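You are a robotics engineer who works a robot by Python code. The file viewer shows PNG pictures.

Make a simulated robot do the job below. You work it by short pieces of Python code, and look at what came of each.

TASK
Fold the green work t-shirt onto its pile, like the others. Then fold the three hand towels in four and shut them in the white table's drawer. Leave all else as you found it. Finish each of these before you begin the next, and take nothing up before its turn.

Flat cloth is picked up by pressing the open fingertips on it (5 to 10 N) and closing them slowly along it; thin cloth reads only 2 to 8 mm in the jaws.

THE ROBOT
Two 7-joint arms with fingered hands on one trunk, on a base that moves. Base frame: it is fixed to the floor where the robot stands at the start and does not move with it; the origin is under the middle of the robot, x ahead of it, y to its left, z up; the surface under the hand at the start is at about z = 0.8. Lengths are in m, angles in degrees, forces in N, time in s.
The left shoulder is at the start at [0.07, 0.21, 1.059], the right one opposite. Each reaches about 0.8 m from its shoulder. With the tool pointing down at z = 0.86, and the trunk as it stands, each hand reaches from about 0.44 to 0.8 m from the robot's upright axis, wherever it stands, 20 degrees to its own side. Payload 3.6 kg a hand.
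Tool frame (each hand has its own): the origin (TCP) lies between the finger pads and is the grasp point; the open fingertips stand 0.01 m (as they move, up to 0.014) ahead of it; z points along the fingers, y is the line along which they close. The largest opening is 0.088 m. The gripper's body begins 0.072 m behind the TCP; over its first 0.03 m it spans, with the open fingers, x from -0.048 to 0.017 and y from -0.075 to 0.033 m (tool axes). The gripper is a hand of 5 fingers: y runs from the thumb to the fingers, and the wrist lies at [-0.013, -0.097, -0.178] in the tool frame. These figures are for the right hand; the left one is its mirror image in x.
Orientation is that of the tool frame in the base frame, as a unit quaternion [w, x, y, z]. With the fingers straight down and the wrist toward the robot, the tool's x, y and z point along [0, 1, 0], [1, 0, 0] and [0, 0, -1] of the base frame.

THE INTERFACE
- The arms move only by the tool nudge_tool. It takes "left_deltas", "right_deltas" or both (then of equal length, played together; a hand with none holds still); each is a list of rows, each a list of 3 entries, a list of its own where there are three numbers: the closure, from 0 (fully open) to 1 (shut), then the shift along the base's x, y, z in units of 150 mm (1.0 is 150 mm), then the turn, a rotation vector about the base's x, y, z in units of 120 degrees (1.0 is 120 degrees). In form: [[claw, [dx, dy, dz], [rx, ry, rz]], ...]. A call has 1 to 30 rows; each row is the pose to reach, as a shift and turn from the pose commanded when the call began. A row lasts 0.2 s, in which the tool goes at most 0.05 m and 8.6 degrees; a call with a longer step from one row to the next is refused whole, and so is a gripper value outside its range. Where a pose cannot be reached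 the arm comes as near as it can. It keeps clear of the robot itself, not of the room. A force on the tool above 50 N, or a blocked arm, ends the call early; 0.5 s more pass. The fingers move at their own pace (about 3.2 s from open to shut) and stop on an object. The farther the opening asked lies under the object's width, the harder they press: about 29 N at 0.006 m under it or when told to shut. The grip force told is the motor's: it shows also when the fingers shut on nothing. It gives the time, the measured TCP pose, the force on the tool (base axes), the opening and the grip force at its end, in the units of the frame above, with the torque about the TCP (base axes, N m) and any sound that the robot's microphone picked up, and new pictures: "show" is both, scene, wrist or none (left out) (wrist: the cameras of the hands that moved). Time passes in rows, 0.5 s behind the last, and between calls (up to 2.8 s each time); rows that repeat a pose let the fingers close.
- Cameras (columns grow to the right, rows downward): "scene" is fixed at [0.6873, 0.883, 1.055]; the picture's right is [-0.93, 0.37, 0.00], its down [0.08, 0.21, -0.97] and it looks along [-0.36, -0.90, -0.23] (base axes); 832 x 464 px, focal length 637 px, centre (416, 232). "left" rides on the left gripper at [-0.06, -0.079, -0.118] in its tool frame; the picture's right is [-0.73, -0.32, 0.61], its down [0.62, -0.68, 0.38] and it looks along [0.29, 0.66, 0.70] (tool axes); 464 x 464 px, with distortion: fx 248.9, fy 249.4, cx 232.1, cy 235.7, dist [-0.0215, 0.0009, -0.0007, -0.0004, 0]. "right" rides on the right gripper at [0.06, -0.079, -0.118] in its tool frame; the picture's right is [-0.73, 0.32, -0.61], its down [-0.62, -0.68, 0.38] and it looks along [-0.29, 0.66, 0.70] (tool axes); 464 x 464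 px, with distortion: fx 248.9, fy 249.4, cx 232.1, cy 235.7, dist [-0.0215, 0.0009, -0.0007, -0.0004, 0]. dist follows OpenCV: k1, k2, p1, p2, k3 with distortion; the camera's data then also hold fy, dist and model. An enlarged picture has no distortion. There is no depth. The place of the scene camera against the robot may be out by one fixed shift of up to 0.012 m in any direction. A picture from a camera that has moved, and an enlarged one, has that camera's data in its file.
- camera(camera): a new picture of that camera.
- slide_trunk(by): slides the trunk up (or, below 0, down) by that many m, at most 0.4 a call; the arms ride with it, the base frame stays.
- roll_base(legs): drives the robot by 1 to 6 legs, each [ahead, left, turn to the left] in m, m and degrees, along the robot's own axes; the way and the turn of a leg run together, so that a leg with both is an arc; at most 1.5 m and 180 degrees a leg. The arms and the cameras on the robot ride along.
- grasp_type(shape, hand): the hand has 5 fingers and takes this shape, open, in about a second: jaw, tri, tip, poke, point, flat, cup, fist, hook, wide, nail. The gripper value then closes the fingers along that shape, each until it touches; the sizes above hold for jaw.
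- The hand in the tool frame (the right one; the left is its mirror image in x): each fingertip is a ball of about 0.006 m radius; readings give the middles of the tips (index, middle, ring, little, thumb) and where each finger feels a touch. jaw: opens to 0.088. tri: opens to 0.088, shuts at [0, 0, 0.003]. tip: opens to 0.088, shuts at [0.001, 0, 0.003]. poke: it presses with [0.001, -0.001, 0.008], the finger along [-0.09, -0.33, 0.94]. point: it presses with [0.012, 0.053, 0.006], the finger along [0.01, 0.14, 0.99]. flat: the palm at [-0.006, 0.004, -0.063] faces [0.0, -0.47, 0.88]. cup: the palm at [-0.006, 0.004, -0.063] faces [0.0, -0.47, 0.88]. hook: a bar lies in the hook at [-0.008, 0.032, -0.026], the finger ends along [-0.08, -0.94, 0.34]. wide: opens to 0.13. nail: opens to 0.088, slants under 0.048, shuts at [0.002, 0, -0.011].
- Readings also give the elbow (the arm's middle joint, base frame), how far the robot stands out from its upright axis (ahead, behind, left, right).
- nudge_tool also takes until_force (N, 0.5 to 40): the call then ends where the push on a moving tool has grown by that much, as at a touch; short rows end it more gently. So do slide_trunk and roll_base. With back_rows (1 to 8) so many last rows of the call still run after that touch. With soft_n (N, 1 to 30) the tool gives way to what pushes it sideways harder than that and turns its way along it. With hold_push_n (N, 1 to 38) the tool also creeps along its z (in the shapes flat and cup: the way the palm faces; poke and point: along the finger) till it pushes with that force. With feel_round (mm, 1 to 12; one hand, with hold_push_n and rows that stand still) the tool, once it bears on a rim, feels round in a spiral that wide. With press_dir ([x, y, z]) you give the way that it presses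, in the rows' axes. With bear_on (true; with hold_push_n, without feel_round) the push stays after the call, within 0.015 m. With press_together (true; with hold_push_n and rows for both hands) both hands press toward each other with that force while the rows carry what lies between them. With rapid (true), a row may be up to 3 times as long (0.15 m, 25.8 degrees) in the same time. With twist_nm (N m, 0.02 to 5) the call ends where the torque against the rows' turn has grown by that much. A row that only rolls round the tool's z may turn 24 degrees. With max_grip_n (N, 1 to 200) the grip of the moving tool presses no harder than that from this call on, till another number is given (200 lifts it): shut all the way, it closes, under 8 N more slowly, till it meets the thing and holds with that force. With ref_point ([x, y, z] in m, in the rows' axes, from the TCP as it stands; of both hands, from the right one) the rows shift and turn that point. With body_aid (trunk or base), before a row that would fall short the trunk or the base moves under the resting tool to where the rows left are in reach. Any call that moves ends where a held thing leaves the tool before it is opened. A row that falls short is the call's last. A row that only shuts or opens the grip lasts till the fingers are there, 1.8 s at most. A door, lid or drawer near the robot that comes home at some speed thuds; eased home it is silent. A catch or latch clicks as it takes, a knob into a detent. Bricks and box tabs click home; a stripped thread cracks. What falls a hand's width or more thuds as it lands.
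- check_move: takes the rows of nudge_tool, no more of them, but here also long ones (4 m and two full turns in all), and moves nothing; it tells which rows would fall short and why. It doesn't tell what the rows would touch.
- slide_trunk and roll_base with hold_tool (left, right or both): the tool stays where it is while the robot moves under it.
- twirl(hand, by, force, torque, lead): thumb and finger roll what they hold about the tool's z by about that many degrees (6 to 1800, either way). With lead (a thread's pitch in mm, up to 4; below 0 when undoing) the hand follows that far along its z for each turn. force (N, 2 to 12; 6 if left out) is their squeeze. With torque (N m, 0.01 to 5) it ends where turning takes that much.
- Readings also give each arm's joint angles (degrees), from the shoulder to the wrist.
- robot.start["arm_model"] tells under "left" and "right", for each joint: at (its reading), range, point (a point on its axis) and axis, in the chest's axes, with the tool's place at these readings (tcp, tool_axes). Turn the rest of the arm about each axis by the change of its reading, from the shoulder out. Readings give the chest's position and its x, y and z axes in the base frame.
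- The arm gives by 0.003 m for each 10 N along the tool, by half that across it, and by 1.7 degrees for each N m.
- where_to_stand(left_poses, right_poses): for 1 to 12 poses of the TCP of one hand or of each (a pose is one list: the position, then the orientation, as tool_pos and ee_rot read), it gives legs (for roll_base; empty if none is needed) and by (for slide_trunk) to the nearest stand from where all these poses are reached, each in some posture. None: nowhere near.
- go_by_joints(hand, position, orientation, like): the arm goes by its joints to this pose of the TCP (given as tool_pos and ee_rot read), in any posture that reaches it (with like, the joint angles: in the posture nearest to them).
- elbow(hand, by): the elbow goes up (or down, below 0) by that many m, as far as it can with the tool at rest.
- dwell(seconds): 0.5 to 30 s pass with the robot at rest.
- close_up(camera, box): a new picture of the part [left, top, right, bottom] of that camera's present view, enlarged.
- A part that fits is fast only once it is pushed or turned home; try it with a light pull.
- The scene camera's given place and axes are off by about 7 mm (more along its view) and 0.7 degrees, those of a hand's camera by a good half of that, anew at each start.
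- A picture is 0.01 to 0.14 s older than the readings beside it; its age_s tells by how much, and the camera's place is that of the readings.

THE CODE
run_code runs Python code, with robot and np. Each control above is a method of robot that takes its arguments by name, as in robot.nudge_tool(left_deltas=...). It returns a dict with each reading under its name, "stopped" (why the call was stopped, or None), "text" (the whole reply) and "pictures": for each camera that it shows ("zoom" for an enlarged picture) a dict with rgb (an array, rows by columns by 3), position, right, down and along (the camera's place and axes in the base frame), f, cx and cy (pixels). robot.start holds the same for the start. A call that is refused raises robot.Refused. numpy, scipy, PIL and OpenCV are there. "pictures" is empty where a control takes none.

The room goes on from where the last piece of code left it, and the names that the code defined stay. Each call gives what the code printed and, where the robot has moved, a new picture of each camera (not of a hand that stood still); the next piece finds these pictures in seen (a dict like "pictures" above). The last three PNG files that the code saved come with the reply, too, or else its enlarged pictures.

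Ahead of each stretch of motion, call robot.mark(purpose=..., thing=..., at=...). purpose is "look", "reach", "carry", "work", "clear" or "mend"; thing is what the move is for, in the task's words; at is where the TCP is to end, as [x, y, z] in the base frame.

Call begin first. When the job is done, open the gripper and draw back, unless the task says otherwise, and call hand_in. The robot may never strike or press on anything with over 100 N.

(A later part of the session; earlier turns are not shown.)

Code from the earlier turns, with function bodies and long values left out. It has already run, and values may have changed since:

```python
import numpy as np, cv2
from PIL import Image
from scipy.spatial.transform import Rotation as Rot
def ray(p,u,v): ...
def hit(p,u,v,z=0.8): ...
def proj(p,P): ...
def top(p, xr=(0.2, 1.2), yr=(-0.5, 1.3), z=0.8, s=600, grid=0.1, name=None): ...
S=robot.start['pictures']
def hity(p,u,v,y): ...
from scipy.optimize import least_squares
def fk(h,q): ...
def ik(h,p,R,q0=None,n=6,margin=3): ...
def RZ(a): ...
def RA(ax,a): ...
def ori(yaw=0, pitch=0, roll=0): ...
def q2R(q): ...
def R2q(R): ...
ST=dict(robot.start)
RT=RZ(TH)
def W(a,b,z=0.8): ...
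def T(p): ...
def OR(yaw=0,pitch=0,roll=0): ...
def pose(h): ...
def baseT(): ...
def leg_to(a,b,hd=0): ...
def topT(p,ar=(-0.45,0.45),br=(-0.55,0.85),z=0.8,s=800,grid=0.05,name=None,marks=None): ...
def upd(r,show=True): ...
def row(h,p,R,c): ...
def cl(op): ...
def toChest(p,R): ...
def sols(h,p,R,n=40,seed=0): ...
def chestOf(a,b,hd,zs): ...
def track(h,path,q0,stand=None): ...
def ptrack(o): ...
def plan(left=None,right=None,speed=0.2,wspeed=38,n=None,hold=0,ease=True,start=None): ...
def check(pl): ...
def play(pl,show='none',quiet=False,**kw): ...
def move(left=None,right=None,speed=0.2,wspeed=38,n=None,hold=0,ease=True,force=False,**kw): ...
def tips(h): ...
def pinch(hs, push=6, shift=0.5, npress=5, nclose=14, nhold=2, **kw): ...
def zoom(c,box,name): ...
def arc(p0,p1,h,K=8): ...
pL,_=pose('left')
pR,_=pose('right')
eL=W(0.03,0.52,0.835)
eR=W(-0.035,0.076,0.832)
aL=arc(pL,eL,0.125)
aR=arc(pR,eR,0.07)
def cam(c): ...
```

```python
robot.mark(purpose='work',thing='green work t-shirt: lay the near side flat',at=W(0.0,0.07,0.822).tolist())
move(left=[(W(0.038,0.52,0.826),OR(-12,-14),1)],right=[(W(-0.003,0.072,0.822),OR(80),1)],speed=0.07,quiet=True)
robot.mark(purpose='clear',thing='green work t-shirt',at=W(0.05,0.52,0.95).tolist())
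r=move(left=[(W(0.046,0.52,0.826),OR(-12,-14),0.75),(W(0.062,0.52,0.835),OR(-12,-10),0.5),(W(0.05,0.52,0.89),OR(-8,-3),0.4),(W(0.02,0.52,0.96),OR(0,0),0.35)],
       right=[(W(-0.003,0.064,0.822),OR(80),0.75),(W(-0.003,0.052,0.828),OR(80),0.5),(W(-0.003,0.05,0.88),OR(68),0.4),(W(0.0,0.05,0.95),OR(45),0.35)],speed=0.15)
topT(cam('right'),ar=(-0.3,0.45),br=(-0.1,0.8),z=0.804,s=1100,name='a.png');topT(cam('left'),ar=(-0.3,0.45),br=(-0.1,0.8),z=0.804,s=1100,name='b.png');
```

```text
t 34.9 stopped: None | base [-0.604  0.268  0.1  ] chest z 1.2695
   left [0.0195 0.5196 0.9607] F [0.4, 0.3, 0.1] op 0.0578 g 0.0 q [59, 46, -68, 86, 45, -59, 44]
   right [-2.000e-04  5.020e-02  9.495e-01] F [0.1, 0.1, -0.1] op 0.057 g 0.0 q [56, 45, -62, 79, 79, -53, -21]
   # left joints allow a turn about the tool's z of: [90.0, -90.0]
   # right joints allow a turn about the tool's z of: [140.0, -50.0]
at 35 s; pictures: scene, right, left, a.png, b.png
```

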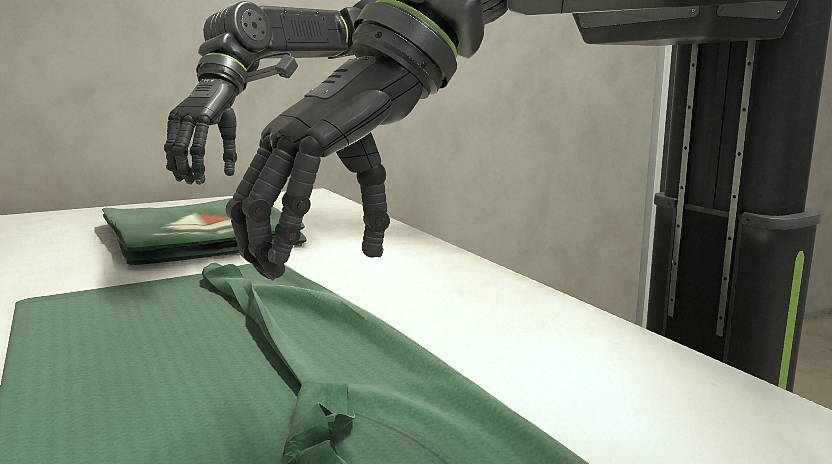

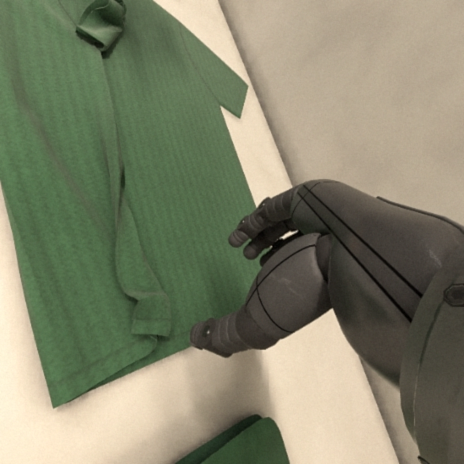

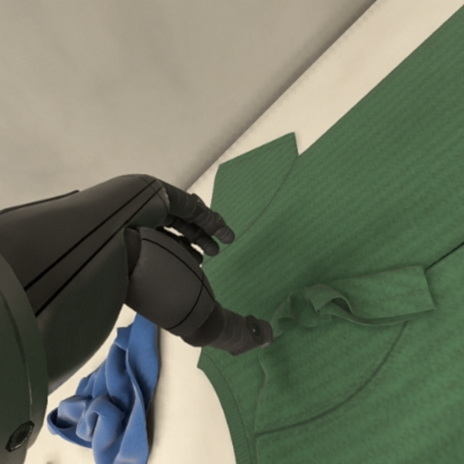

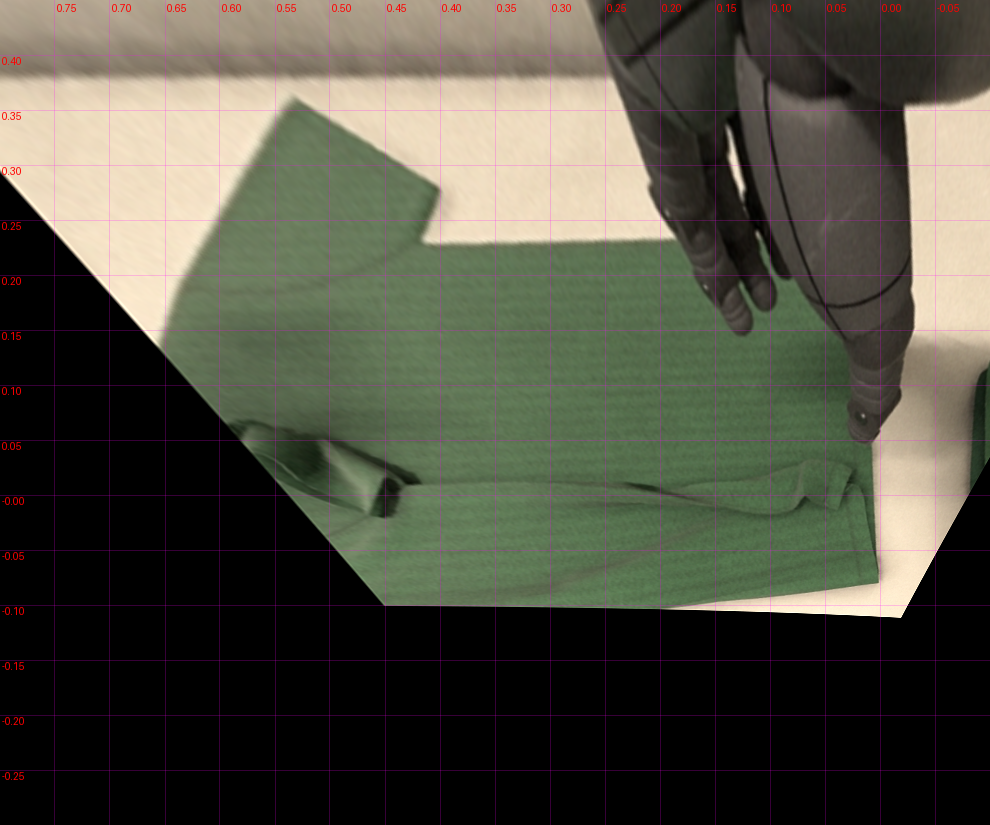

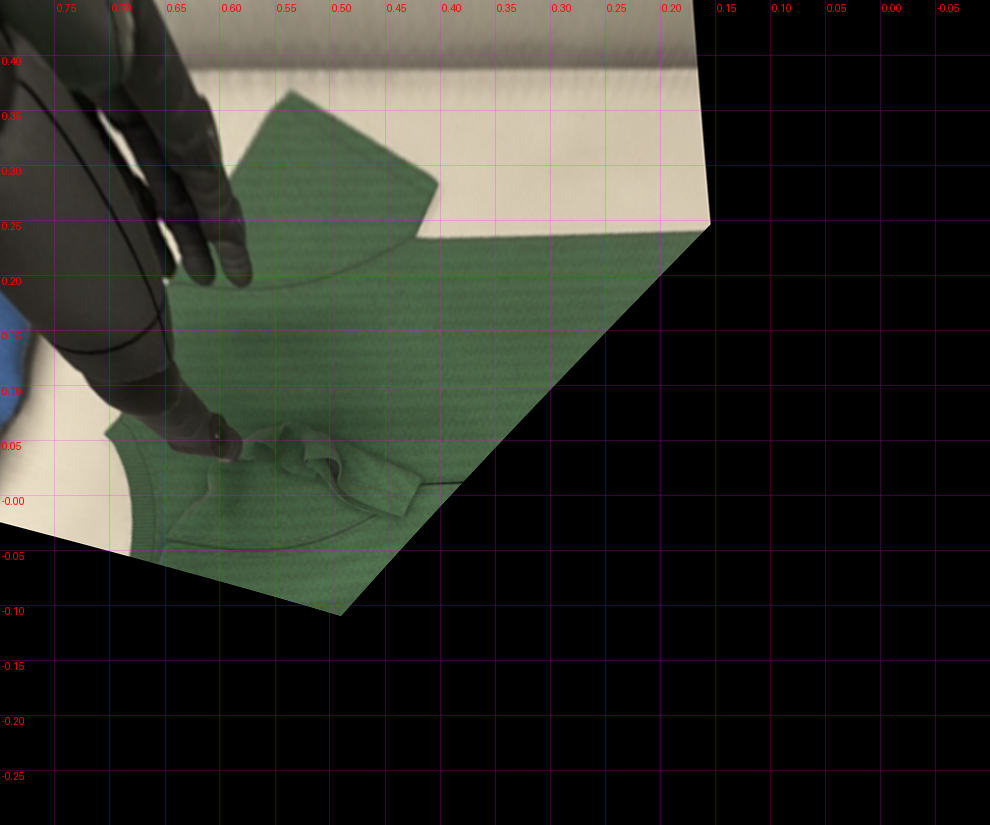

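```python
zs_=zoom('scene',[240,360,426,464],'a.png'); zl=zoom('left',[250,230,450,430],'b.png'); zr=zoom('right',[40,260,210,430],'c.png')
```

```text
at 35 s; pictures: a.png, b.png, c.png
```

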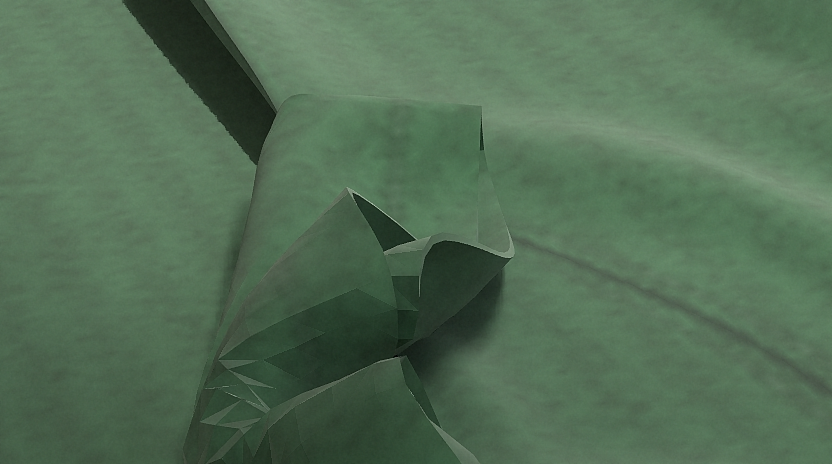

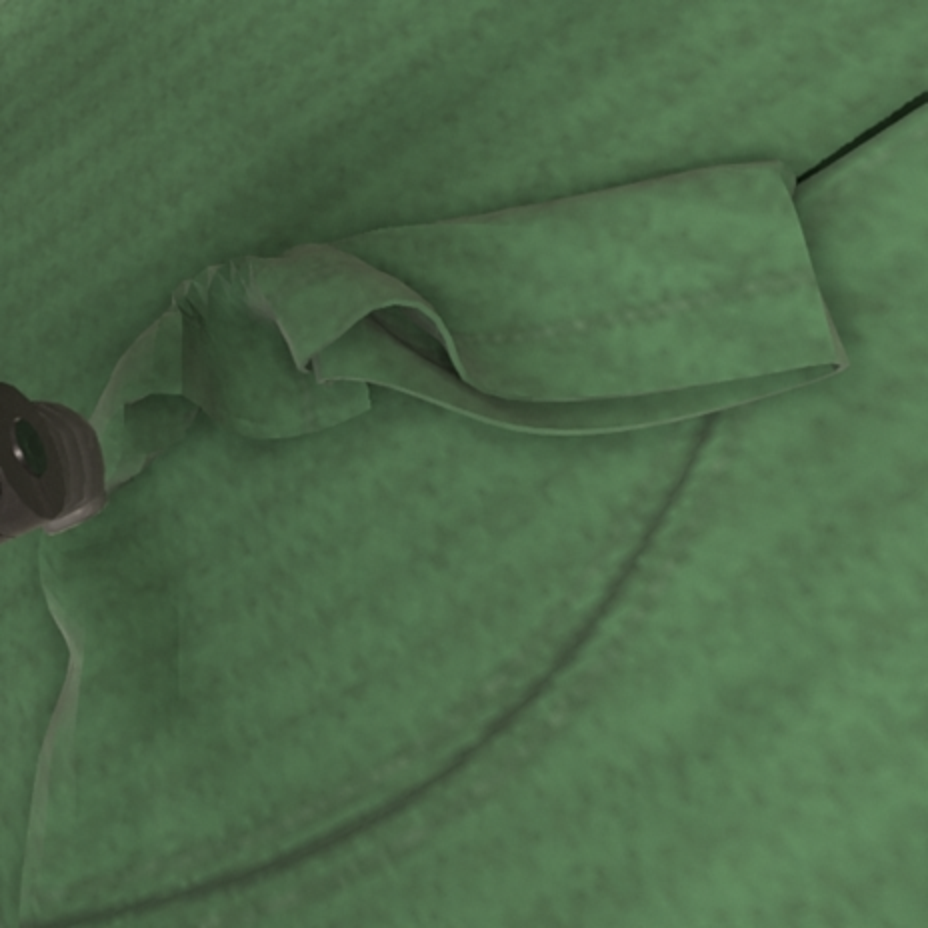

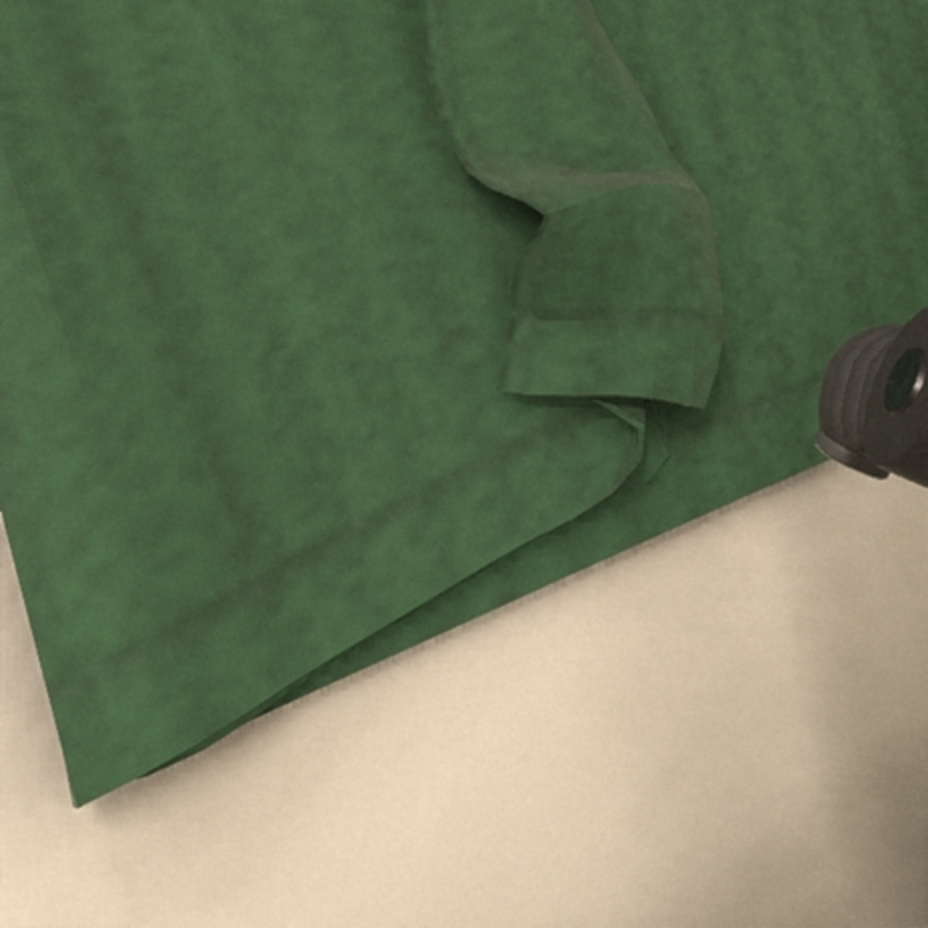

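```python
zs2=zoom('scene',[180,240,340,330],'a.png'); zr2=zoom('right',[55,0,145,90],'b.png')
```

```text
at 35 s; pictures: a.png, b.png
```

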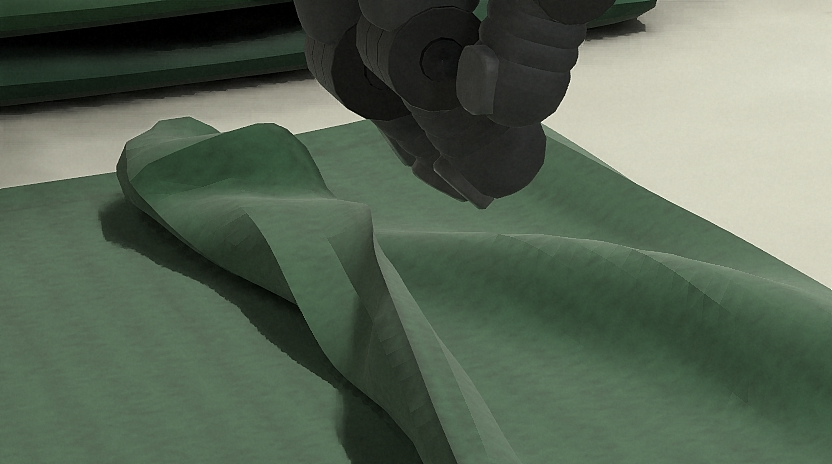

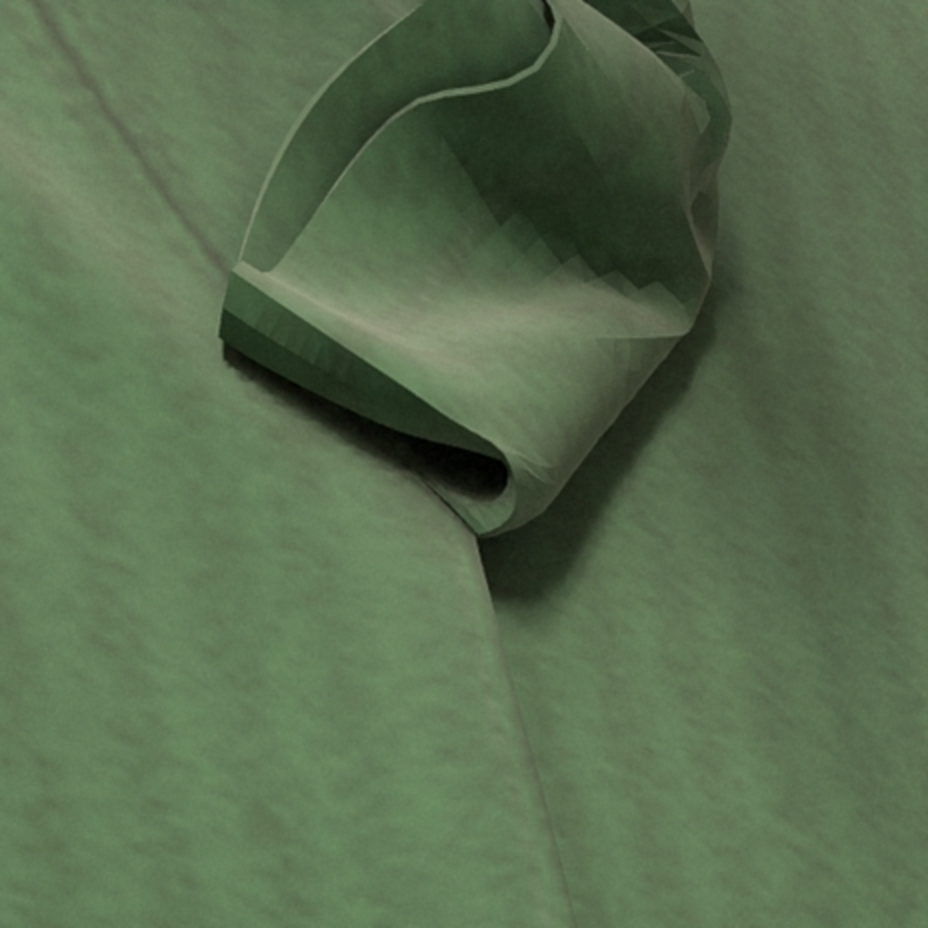

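```python
def tri(*obs):
    A=np.zeros((3,3));bb=np.zeros(3)
    for p,u,v in obs:
        d=ray(p,u,v); M=np.eye(3)-np.outer(d,d); A+=M; bb+=M@np.array(p['position'])
    X=np.linalg.solve(A,bb)
    return T(X).round(4),[round(float(np.linalg.norm(proj(p,X)-[u,v])),1) for p,u,v in obs]
for u,v in [(505,390),(705,407),(695,190),(545,215),(78,805)]: print([T(hit(zr,u/2,v/2,z)).round(3) for z in (0.81,0.82,0.83)])
print('cuff lower corner',tri((zl,845/2,365/2),(zr2,238/2,266/2)))
print('armpit',tri((zl,797/2,185/2),(zr2,480/2,535/2)))
for u,v in [(305,365),(370,400),(410,305),(315,245),(210,268)]: print([T(hit(zl,u/2,v/2,z)).round(3) for z in (0.82,0.83,0.84)])
```

```text
[array([-0.015,  0.039,  0.81 ]), array([-0.019,  0.038,  0.82 ]), array([-0.022,  0.038,  0.83 ])]
[array([0.02 , 0.025, 0.81 ]), array([0.016, 0.025, 0.82 ]), array([0.011, 0.026, 0.83 ])]
[array([0.028, 0.066, 0.81 ]), array([0.023, 0.065, 0.82 ]), array([0.018, 0.064, 0.83 ])]
[array([-0.003,  0.067,  0.81 ]), array([-0.007,  0.066,  0.82 ]), array([-0.01 ,  0.065,  0.83 ])]
[array([-0.08 ,  0.002,  0.81 ]), array([-0.081,  0.003,  0.82 ]), array([-0.081,  0.004,  0.83 ])]
cuff lower corner (array([-0.0233,  0.4361,  0.8224]), [2.4, 3.3])
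armpit (array([0.0069, 0.4186, 0.812 ]), [0.3, 0.3])
[array([0.026, 0.518, 0.82 ]), array([0.023, 0.516, 0.83 ]), array([0.019, 0.513, 0.84 ])]
[array([0.012, 0.51 , 0.82 ]), array([0.01 , 0.508, 0.83 ]), array([0.007, 0.506, 0.84 ])]
[array([0.024, 0.491, 0.82 ]), array([0.021, 0.49 , 0.83 ]), array([0.018, 0.489, 0.84 ])]
[array([0.047, 0.501, 0.82 ]), array([0.043, 0.499, 0.83 ]), array([0.039, 0.498, 0.84 ])]
[array([0.057, 0.525, 0.82 ]), array([0.053, 0.523, 0.83 ]), array([0.048, 0.52 , 0.84 ])]
at 35 s; pictures: none, as the robot has not moved
```

```python
robot.mark(purpose='mend',thing='green work t-shirt: hem corner folded too far in, cuff turned back',at=W(0.0,0.05,0.82).tolist())
move(left=[(W(-0.03,0.495,0.89),OR(-5,0),0.75),(W(-0.045,0.488,0.83),OR(-10,0),0.95)],right=[(W(0.0,0.05,0.87),OR(25),0.3),(W(-0.002,0.05,0.82),OR(15),0.3)],speed=0.15,quiet=True)
r=move(left=[(W(-0.02,0.49,0.823),OR(-10,2),0.95),(W(0.04,0.495,0.822),OR(-10,8),0.95),(W(0.105,0.505,0.824),OR(-8,14),0.95),(W(0.115,0.51,0.87),OR(-5,14),0.9)],
       right=[(None,None,0.5),(None,None,0.75),(None,None,1.0),(None,None,1.0)],speed=0.08,hold=2)
```

```text
t 41.2 stopped: None | base [-0.604  0.268  0.1  ] chest z 1.2694
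   left [0.1161 0.5098 0.87  ] F [0.0, 0.2, -0.1] op 0.0088 g 0.1 q [58, 27, -74, 47, 41, -23, 35]
   right [-0.0023  0.0503  0.8209] F [-0.5, -0.3, 1.6] op 0.0 g 28.8 q [44, 38, -65, 72, 43, -40, 25]
   # left joints allow a turn about the tool's z of: [0.0, -60.0]
   # right joints allow a turn about the tool's z of: [70.0, -60.0]
at 41 s; pictures: scene, right, left
```

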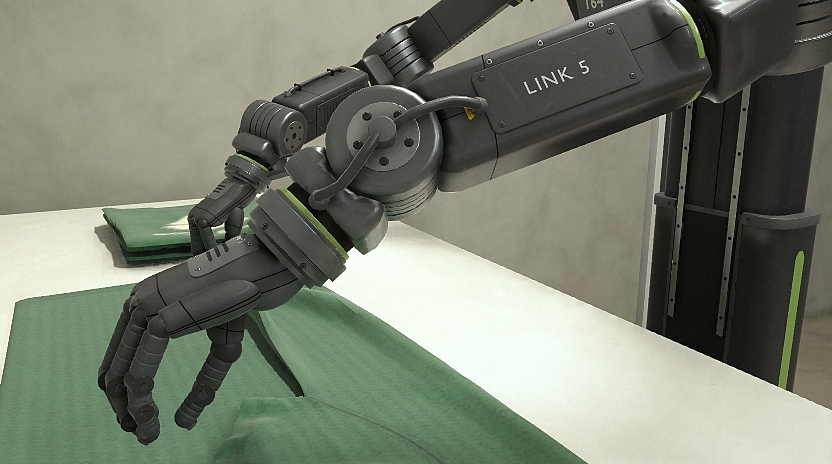

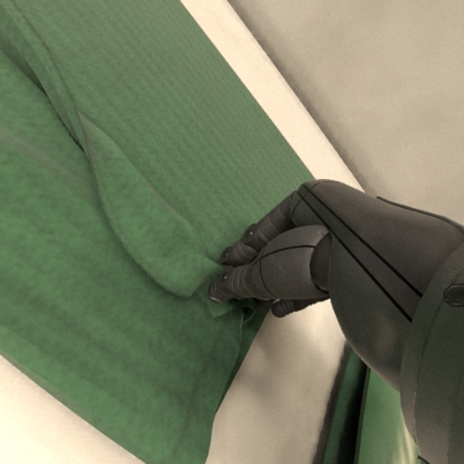

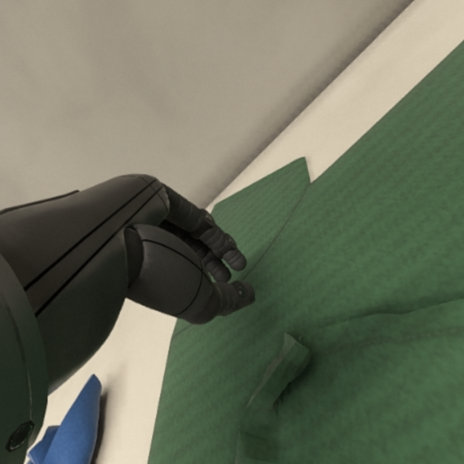

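```python
zr=zoom('right',[150,200,320,370],'a.png'); zl=zoom('left',[200,280,384,464],'b.png'); zoom('scene',[170,370,338,464],'c.png'); print(ST['right_fingertips'])
```

```text
[[0.006, 0.005, 0.0039], [-0.0091, 0.0039, 0.0055], [-0.0229, -0.0018, 0.0009], [-0.0356, -0.0001, -0.0095], [0.0016, -0.0058, 0.0043]]
at 41 s; pictures: a.png, b.png, c.png
```

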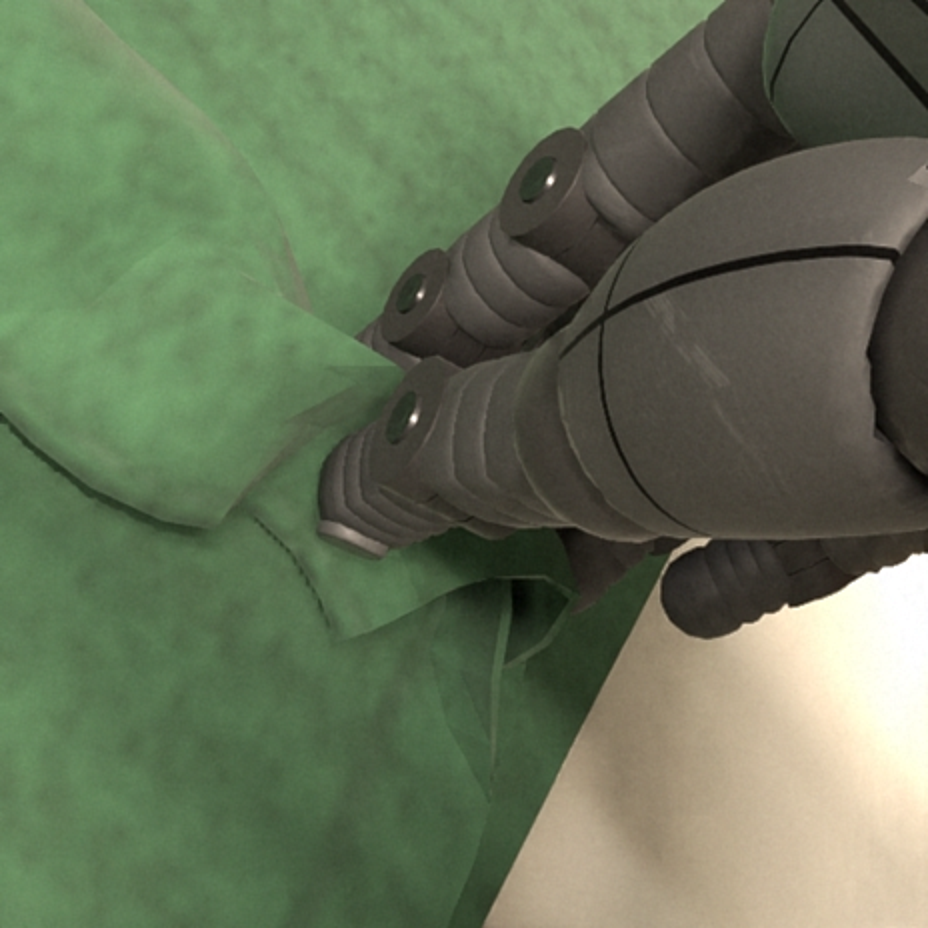

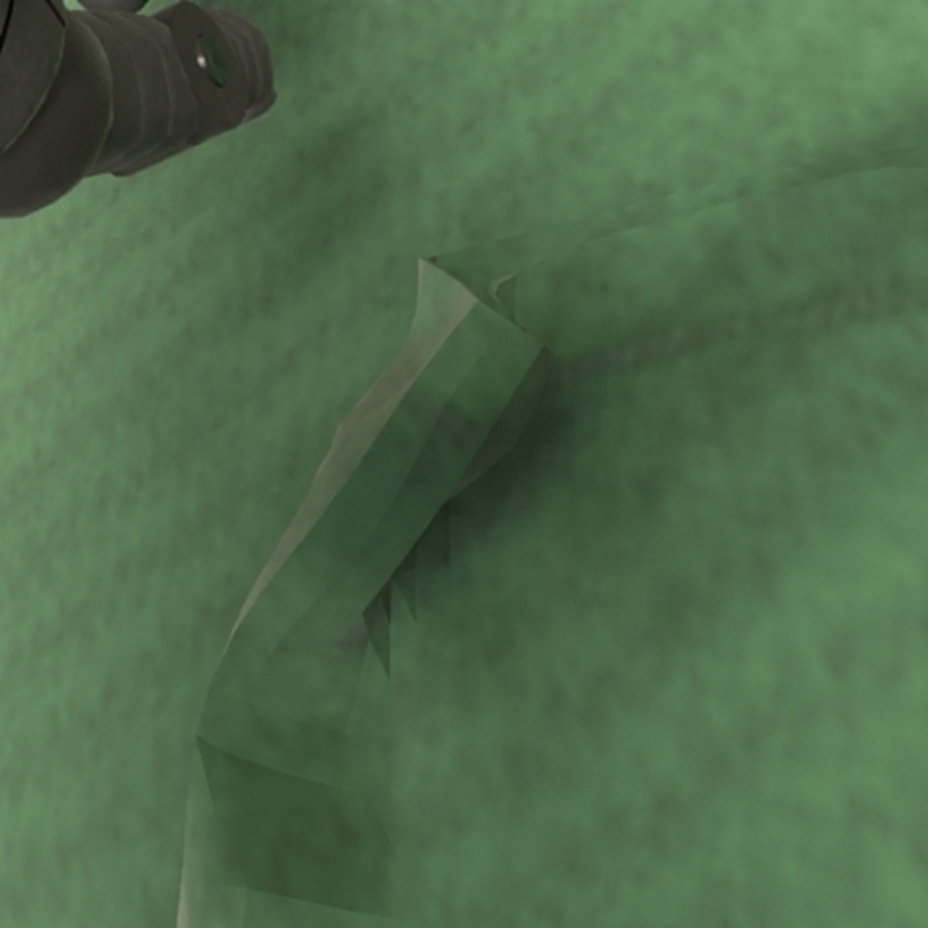

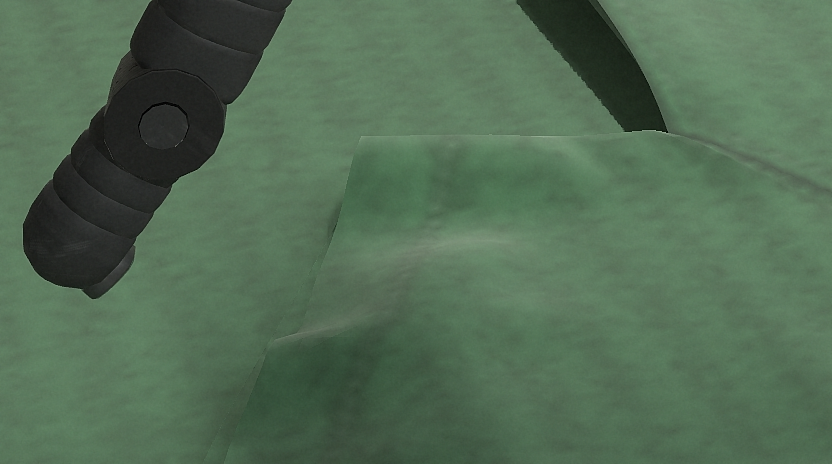

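```python
robot.mark(purpose='mend',thing='green work t-shirt: widen the hem end',at=W(-0.16,0.05,0.85).tolist())
r=move(right=[(W(-0.015,0.05,0.85),OR(15),1),(W(-0.07,0.05,0.88),OR(15),1),(W(-0.125,0.05,0.872),OR(15),1),(W(-0.16,0.05,0.85),OR(15),1)],speed=0.12)
topT(cam('right'),ar=(-0.35,0.25),br=(-0.15,0.6),z=0.804,s=1100,name='a.png'); zoom('scene',[200,190,460,335],'b.png');
```

```text
t 43.7 stopped: None | base [-0.604  0.268  0.1  ] chest z 1.2689
   left [0.116  0.5095 0.8698] F [-0.2, 0.7, -0.3] op 0.0088 g 0.1 q [58, 27, -74, 46, 41, -23, 35]
   right [-0.1599  0.0498  0.8493] F [0.3, 0.2, 0.2] op 0.0 g 29.0 q [26, 60, -62, 114, 22, -49, 51]
   # right joints allow a turn about the tool's z of: [40.0, -210.0]
at 44 s; pictures: scene, right, a.png, b.png
```

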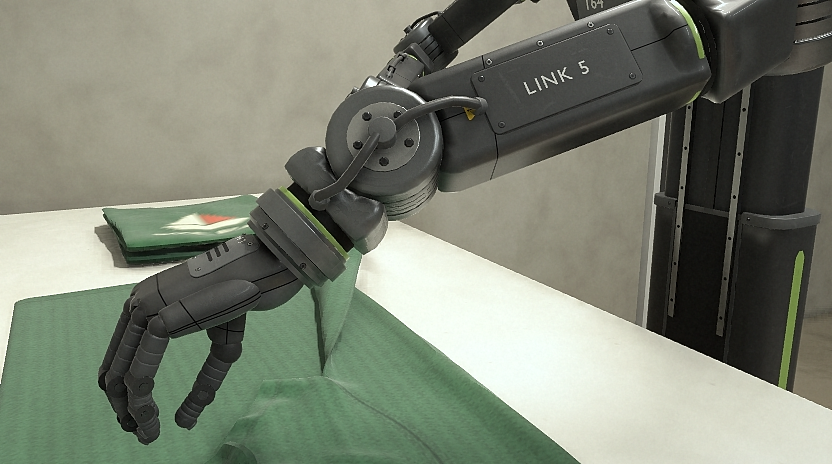

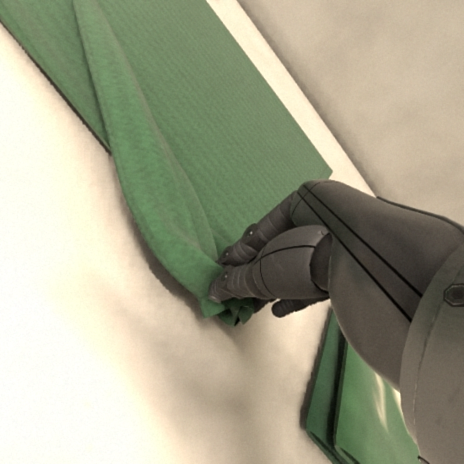

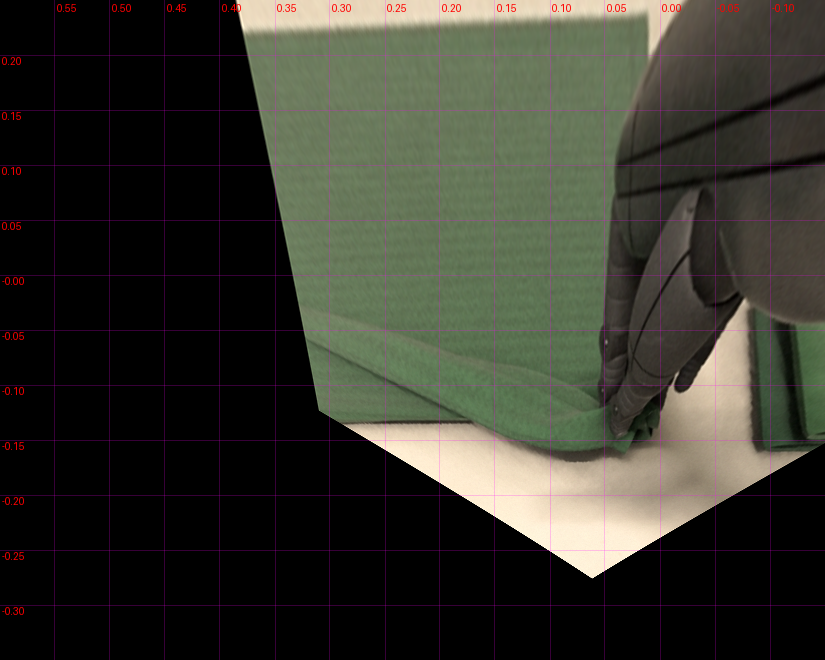

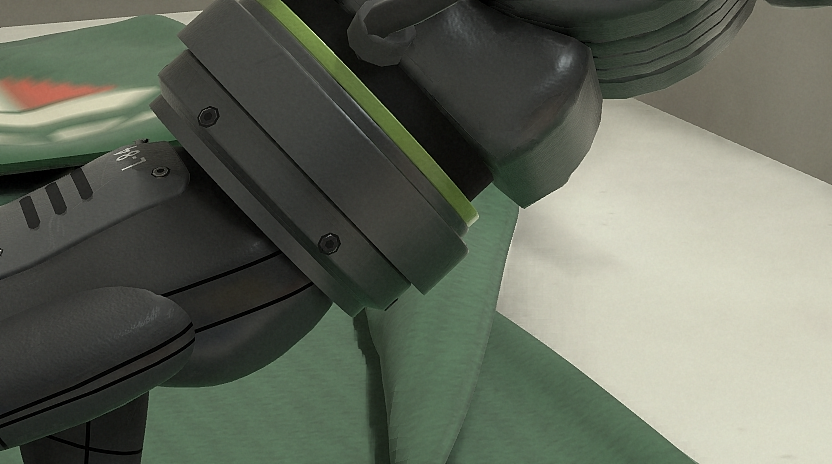

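```python
robot.mark(purpose='mend',thing='green work t-shirt: lay the hem corner in again',at=W(-0.08,0.05,0.826).tolist())
r=move(right=[(W(-0.125,0.05,0.852),OR(15),1),(W(-0.095,0.05,0.842),OR(15),1),(W(-0.08,0.05,0.826),OR(15),1)],speed=0.1)
topT(cam('right'),ar=(-0.35,0.25),br=(-0.15,0.6),z=0.806,s=1100,name='a.png');
```

```text
t 45.7 stopped: None | base [-0.604  0.268  0.1  ] chest z 1.2695
   left [0.1159 0.5097 0.8698] F [0.0, 0.3, -0.2] op 0.0088 g 0.0 q [58, 27, -74, 46, 41, -23, 35]
   right [-0.0802  0.0499  0.8262] F [-0.7, 0.0, 1.0] op 0.0 g 28.4 q [36, 49, -64, 94, 32, -43, 40]
   # right joints allow a turn about the tool's z of: [50.0, -110.0]
at 46 s; pictures: scene, right, a.png
```

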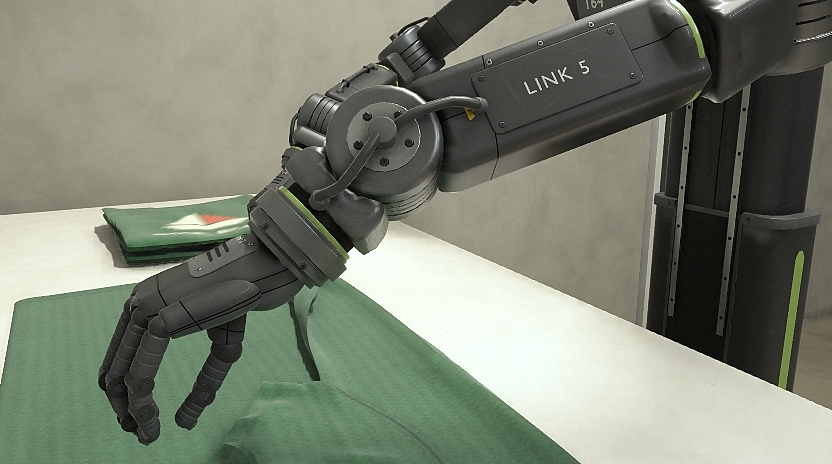

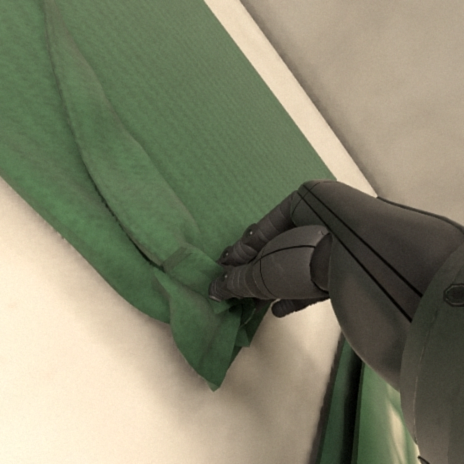

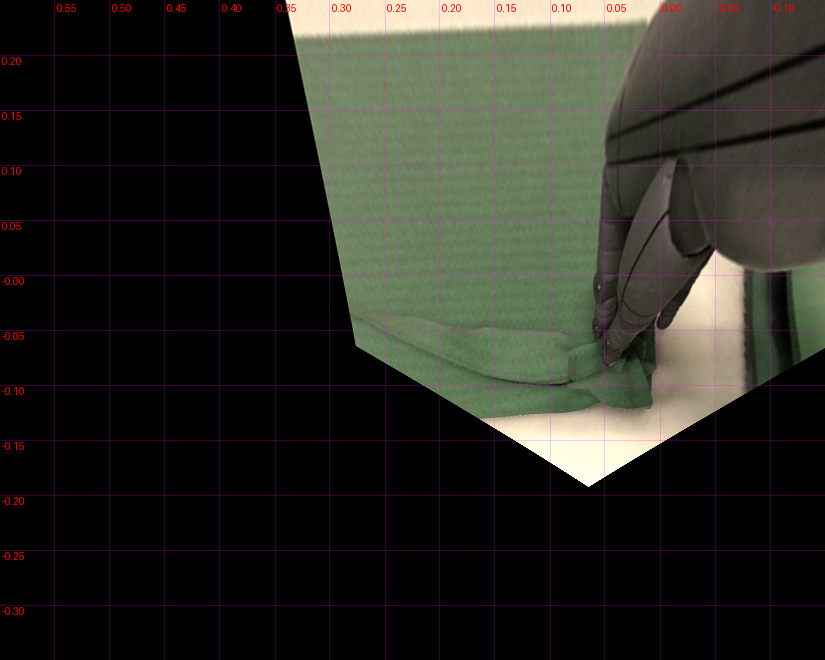

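```python
robot.mark(purpose='clear',thing='green work t-shirt',at=W(0.04,0.06,0.95).tolist())
move(right=[(W(-0.072,0.052,0.827),OR(15),0.8),(W(-0.062,0.056,0.827),OR(15),0.62)],n=6,ease=False,quiet=True)
r=move(right=[(W(-0.02,0.062,0.826),OR(15,4),0.55),(W(0.035,0.068,0.828),OR(15,6),0.5),(W(0.05,0.068,0.88),OR(20,4),0.45),(W(0.03,0.06,0.96),OR(35,0),0.45)],
       left=[(W(0.11,0.515,0.89),OR(-5,12),0.8),(W(0.10,0.52,0.91),OR(-5,8),0.65),(W(0.09,0.53,0.93),OR(-8,4),0.55),(W(0.07,0.54,0.96),OR(-12,0),0.45)],speed=0.12)
topT(cam('right'),ar=(-0.3,0.45),br=(-0.1,0.8),z=0.804,s=1100,name='a.png');topT(cam('left'),ar=(-0.3,0.45),br=(-0.1,0.8),z=0.804,s=1100,name='b.png');
```

```text
t 50.3 stopped: None | base [-0.604  0.268  0.1  ] chest z 1.2689
   left [0.0701 0.54   0.9603] F [0.9, 0.4, -0.5] op 0.0476 g 0.2 q [68, 41, -76, 66, 65, -46, 16]
   right [0.0302 0.0601 0.96  ] F [-0.1, 0.0, -0.3] op 0.0486 g 0.1 q [61, 42, -66, 75, 73, -51, -7]
   # left joints allow a turn about the tool's z of: [40.0, -90.0]
   # right joints allow a turn about the tool's z of: [120.0, -50.0]
at 50 s; pictures: scene, right, left, a.png, b.png
```

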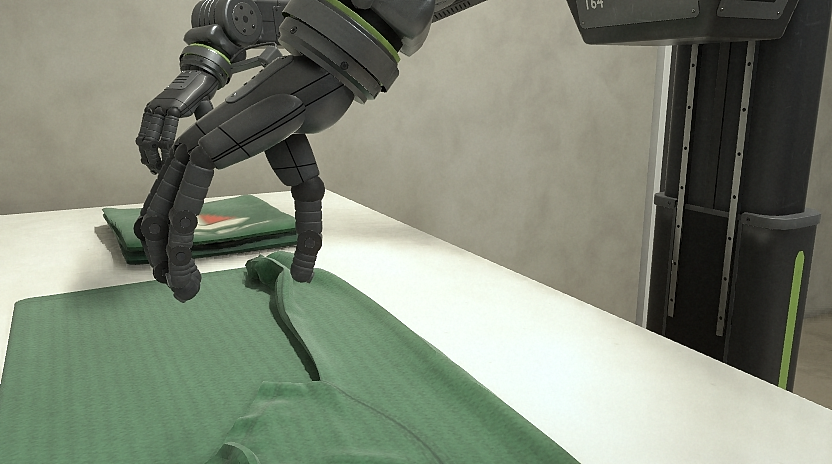

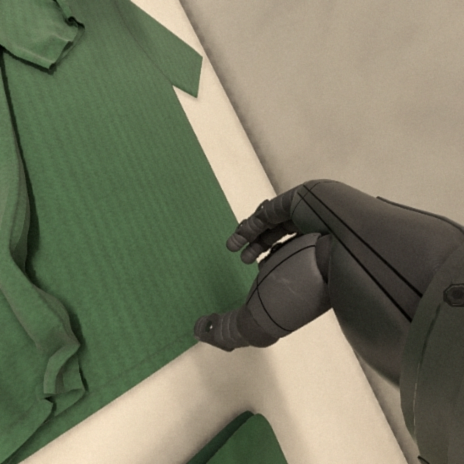

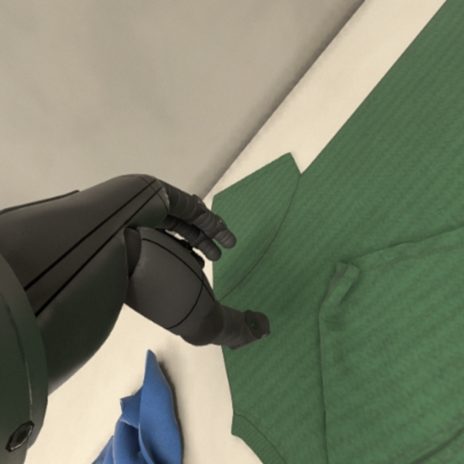

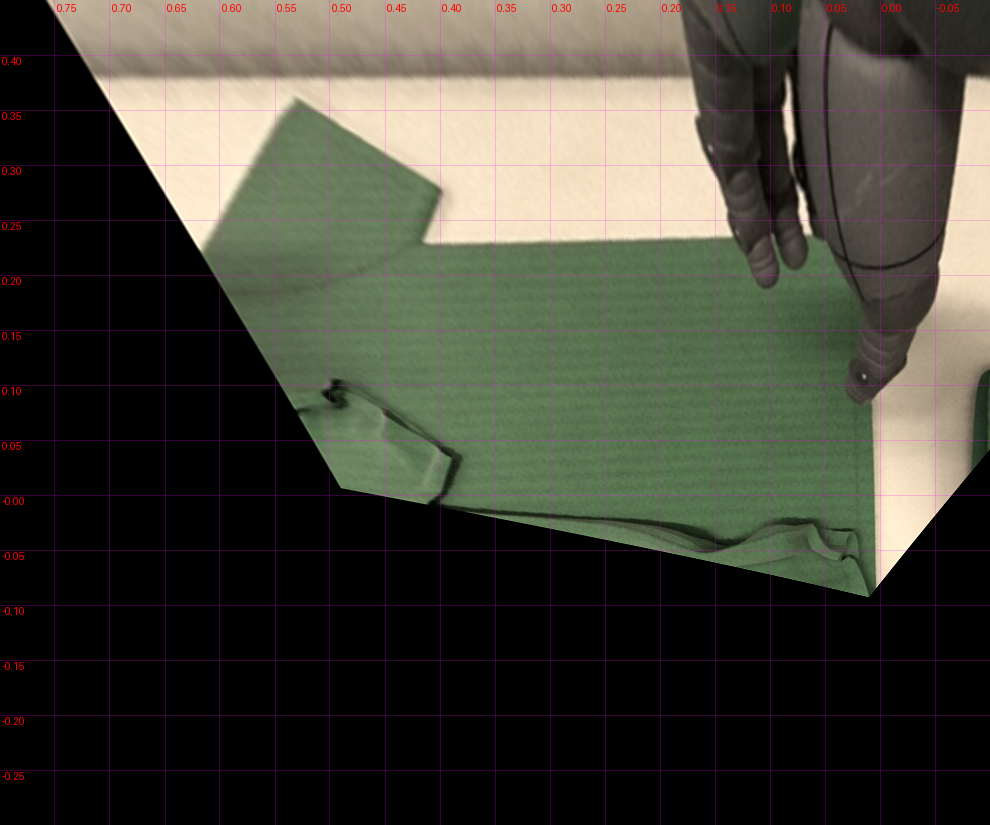

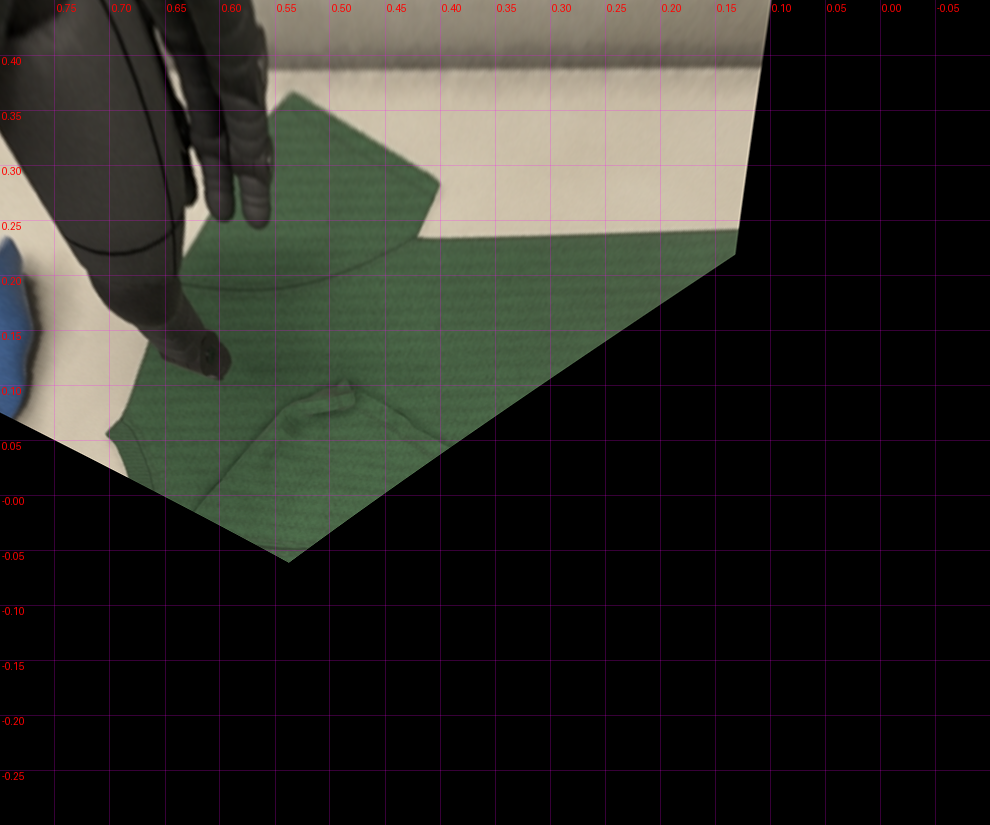

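```python
cal=[((-0.255,0.009,0.804),(383,250)),((0.247,0.009,0.804),(13,299)),((-0.252,0.423,0.804),(557,347)),((-0.296,0.403,0.804),(582,329))]
sc0=dict(S['scene'])
def scal(x,p=sc0):
    R=Rot.from_rotvec(x[:3]).as_matrix(); q=dict(p)
    for k in ('right','down','along'): q[k]=R@np.array(p[k])
    q['position']=np.array(sc0['position'])+x[3:]; return q
sn=cam('scene'); 
zl=zoom('scene',[120,220,340,343],'a.png')
for h in ('left','right'): print(h,[proj(sn,W(*t)).round(1) for t in tips(h)])
def f(x):
    q=scal(x); return np.r_[np.concatenate([proj(q,W(*P))-uv for P,uv in cal])/1.5,x[:3]/0.012,x[3:]/0.009]
XS=least_squares(f,np.zeros(6)).x; print(np.degrees(XS[:3]),XS[3:],f(XS)[:8].round(1))
q=scal(XS)
for h in ('left','right'): print(h,[proj(q,W(*t)).round(1) for t in tips(h)])
for uv in [(580,463),(400,323),(320,268),(290,252)]: print(T(hit(q,*uv,0.808)).round(3))
def hitb(p,u,v,b):
    d=RT.T@ray(p,u,v); o=T(p['position']); return o+d*(b-o[1])/d[1]
print('column',[hitb(q,648,320,0.268-s).round(3) for s in (0.06,0.09)],[hitb(q,745,345,0.268+s).round(3) for s in (0.04,0.07)])
st=(-0.415,0.30,0,1.08)
L=[(W(0.2,0.54,0.9),OR(-15)),(W(0.32,0.54,0.85),OR(-15)),(W(0.32,0.54,0.81),OR(-15)),(W(0.2,0.54,0.93),OR(-15,10))]
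ptrack(track('left',L,ST['left_joint angles'],st))
L=[(W(0.2,0.05,0.9),OR(50)),(W(0.224,0.046,0.85),OR(80)),(W(0.224,0.046,0.81),OR(80)),(W(0.19,0.06,0.86),OR(80))]
ptrack(track('right',L,ST['right_joint angles'],st))
```

```text
left [array([167.3, 272. ]), array([165.7, 279.6]), array([161.9, 284.4]), array([153.6, 269.6]), array([284.4, 266.2])]
right [array([159.7, 171.8]), array([150.8, 170.3]), array([141.7, 166.6]), array([132.5, 157.5]), array([195.2, 165. ])]
[ 0.27909708 -0.14152858  0.46567048] [0.01384261 0.00833192 0.00638314] [ 2.8  0.  -1.3  0.3  1.  -1.3 -2.1  1. ]
left [array([200.4, 272.5]), array([200. , 279.9]), array([197.6, 284.7]), array([191.1, 270.8]), array([311.7, 267. ])]
right [array([178.4, 172. ]), array([169.6, 170.5]), array([160.6, 166.9]), array([151.6, 158. ]), array([212.2, 165.1])]
[-0.128  0.594  0.808]
[-0.133  0.305  0.808]
[-0.125  0.067  0.808]
[-0.113 -0.035  0.808]
column [array([-0.618,  0.208,  0.691]), array([-0.652,  0.178,  0.675])] [array([-0.72 ,  0.308,  0.667]), array([-0.675,  0.338,  0.687])]
     [ 90  53 -91  91  73 -56  28] margin 25 err 0.0 0.0
     [ 82  26 -83  39  85 -50  -3] margin 31 err 0.0 0.0
     [ 78  23 -80  35  83 -47  -6] margin 33 err 0.0 0.0
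     [ 86  58 -83  98  65 -52  33] margin 29 err 0.0 0.0
     [ 87  50 -85  75 104 -59 -30] margin 22 err 0.0 0.0
     [ 88  32 -99  37 134 -75 -83] margin 6 err 0.0 0.1
     [ 83  29 -97  32 133 -74 -86] margin 7 err 0.0 0.1
     [ 90  42 -99  59 130 -68 -72] margin 13 err 0.0 0.0
at 50 s; pictures: a.png
```

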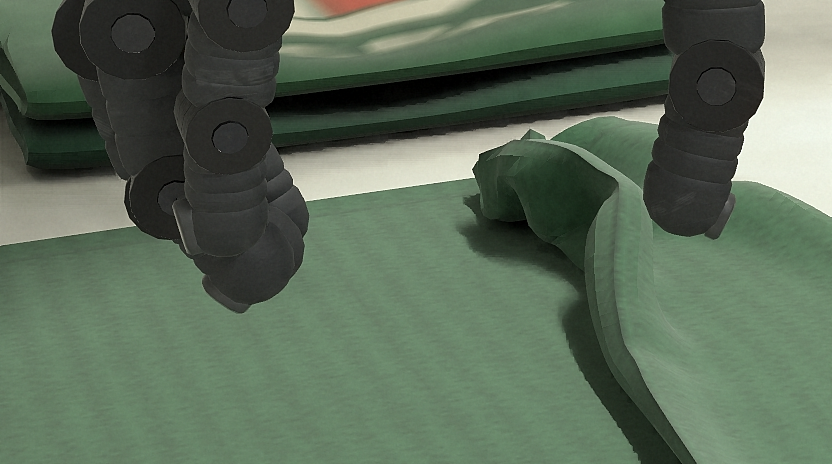

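```python
robot.mark(purpose='reach',thing='green work t-shirt, far sleeve and far hem corner',at=W(0.32,0.54,0.81).tolist())
upd(robot.roll_base(legs=[leg_to(-0.417,0.288)]))
upd(robot.slide_trunk(by=-0.185,hold_tool='both'))
r=move(left=[(W(0.30,0.54,0.89),OR(-15),0.42),(W(0.315,0.538,0.835),OR(-18),0.42)],right=[(W(0.222,0.05,0.89),OR(58),0.42),(W(0.222,0.048,0.835),OR(70),0.42)],speed=0.15)
topT(cam('left'),ar=(0.15,0.45),br=(0.35,0.7),z=0.804,s=2000,name='a.png',marks=list(tips('left')))
topT(cam('right'),ar=(0.05,0.35),br=(-0.1,0.25),z=0.804,s=2000,name='b.png',marks=list(tips('right')))
```

```text
t 52.5 stopped: None | base [-0.417  0.289  0.3  ] chest z 1.2689
   left [0.2577 0.5612 0.9591] F [-0.5, -0.4, 0.2] op 0.0476 g 0.1 q [68, 41, -76, 66, 65, -46, 16]
   right [0.2187 0.0816 0.9592] F [-0.4, -0.3, 0.0] op 0.0486 g 0.1 q [61, 42, -66, 75, 73, -51, -7]
t 55.7 stopped: None | base [-0.417  0.289  0.3  ] chest z 1.0859
   left [0.2564 0.5609 0.9608] F [0.3, 0.1, -0.2] op 0.0476 g 0.1 q [85, 44, -71, 72, 72, -67, 15]
   right [0.2179 0.0813 0.9606] F [0.0, 0.0, -0.1] op 0.0486 g 0.1 q [79, 43, -62, 80, 79, -71, -2]
t 57.7 stopped: None | base [-0.417  0.289  0.3  ] chest z 1.0838
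   left [0.3149 0.538  0.8343] F [-0.4, 0.3, 0.5] op 0.0496 g 0.0 q [76, 26, -69, 40, 76, -53, -8]
   right [0.2217 0.0481 0.8346] F [-0.3, -0.1, 0.0] op 0.0505 g 0.1 q [71, 36, -62, 52, 100, -74, -62]
   # left joints allow a turn about the tool's z of: [10.0, -70.0]
   # right joints allow a turn about the tool's z of: [160.0, -10.0]
at 58 s; pictures: scene, right, left, a.png, b.png
```

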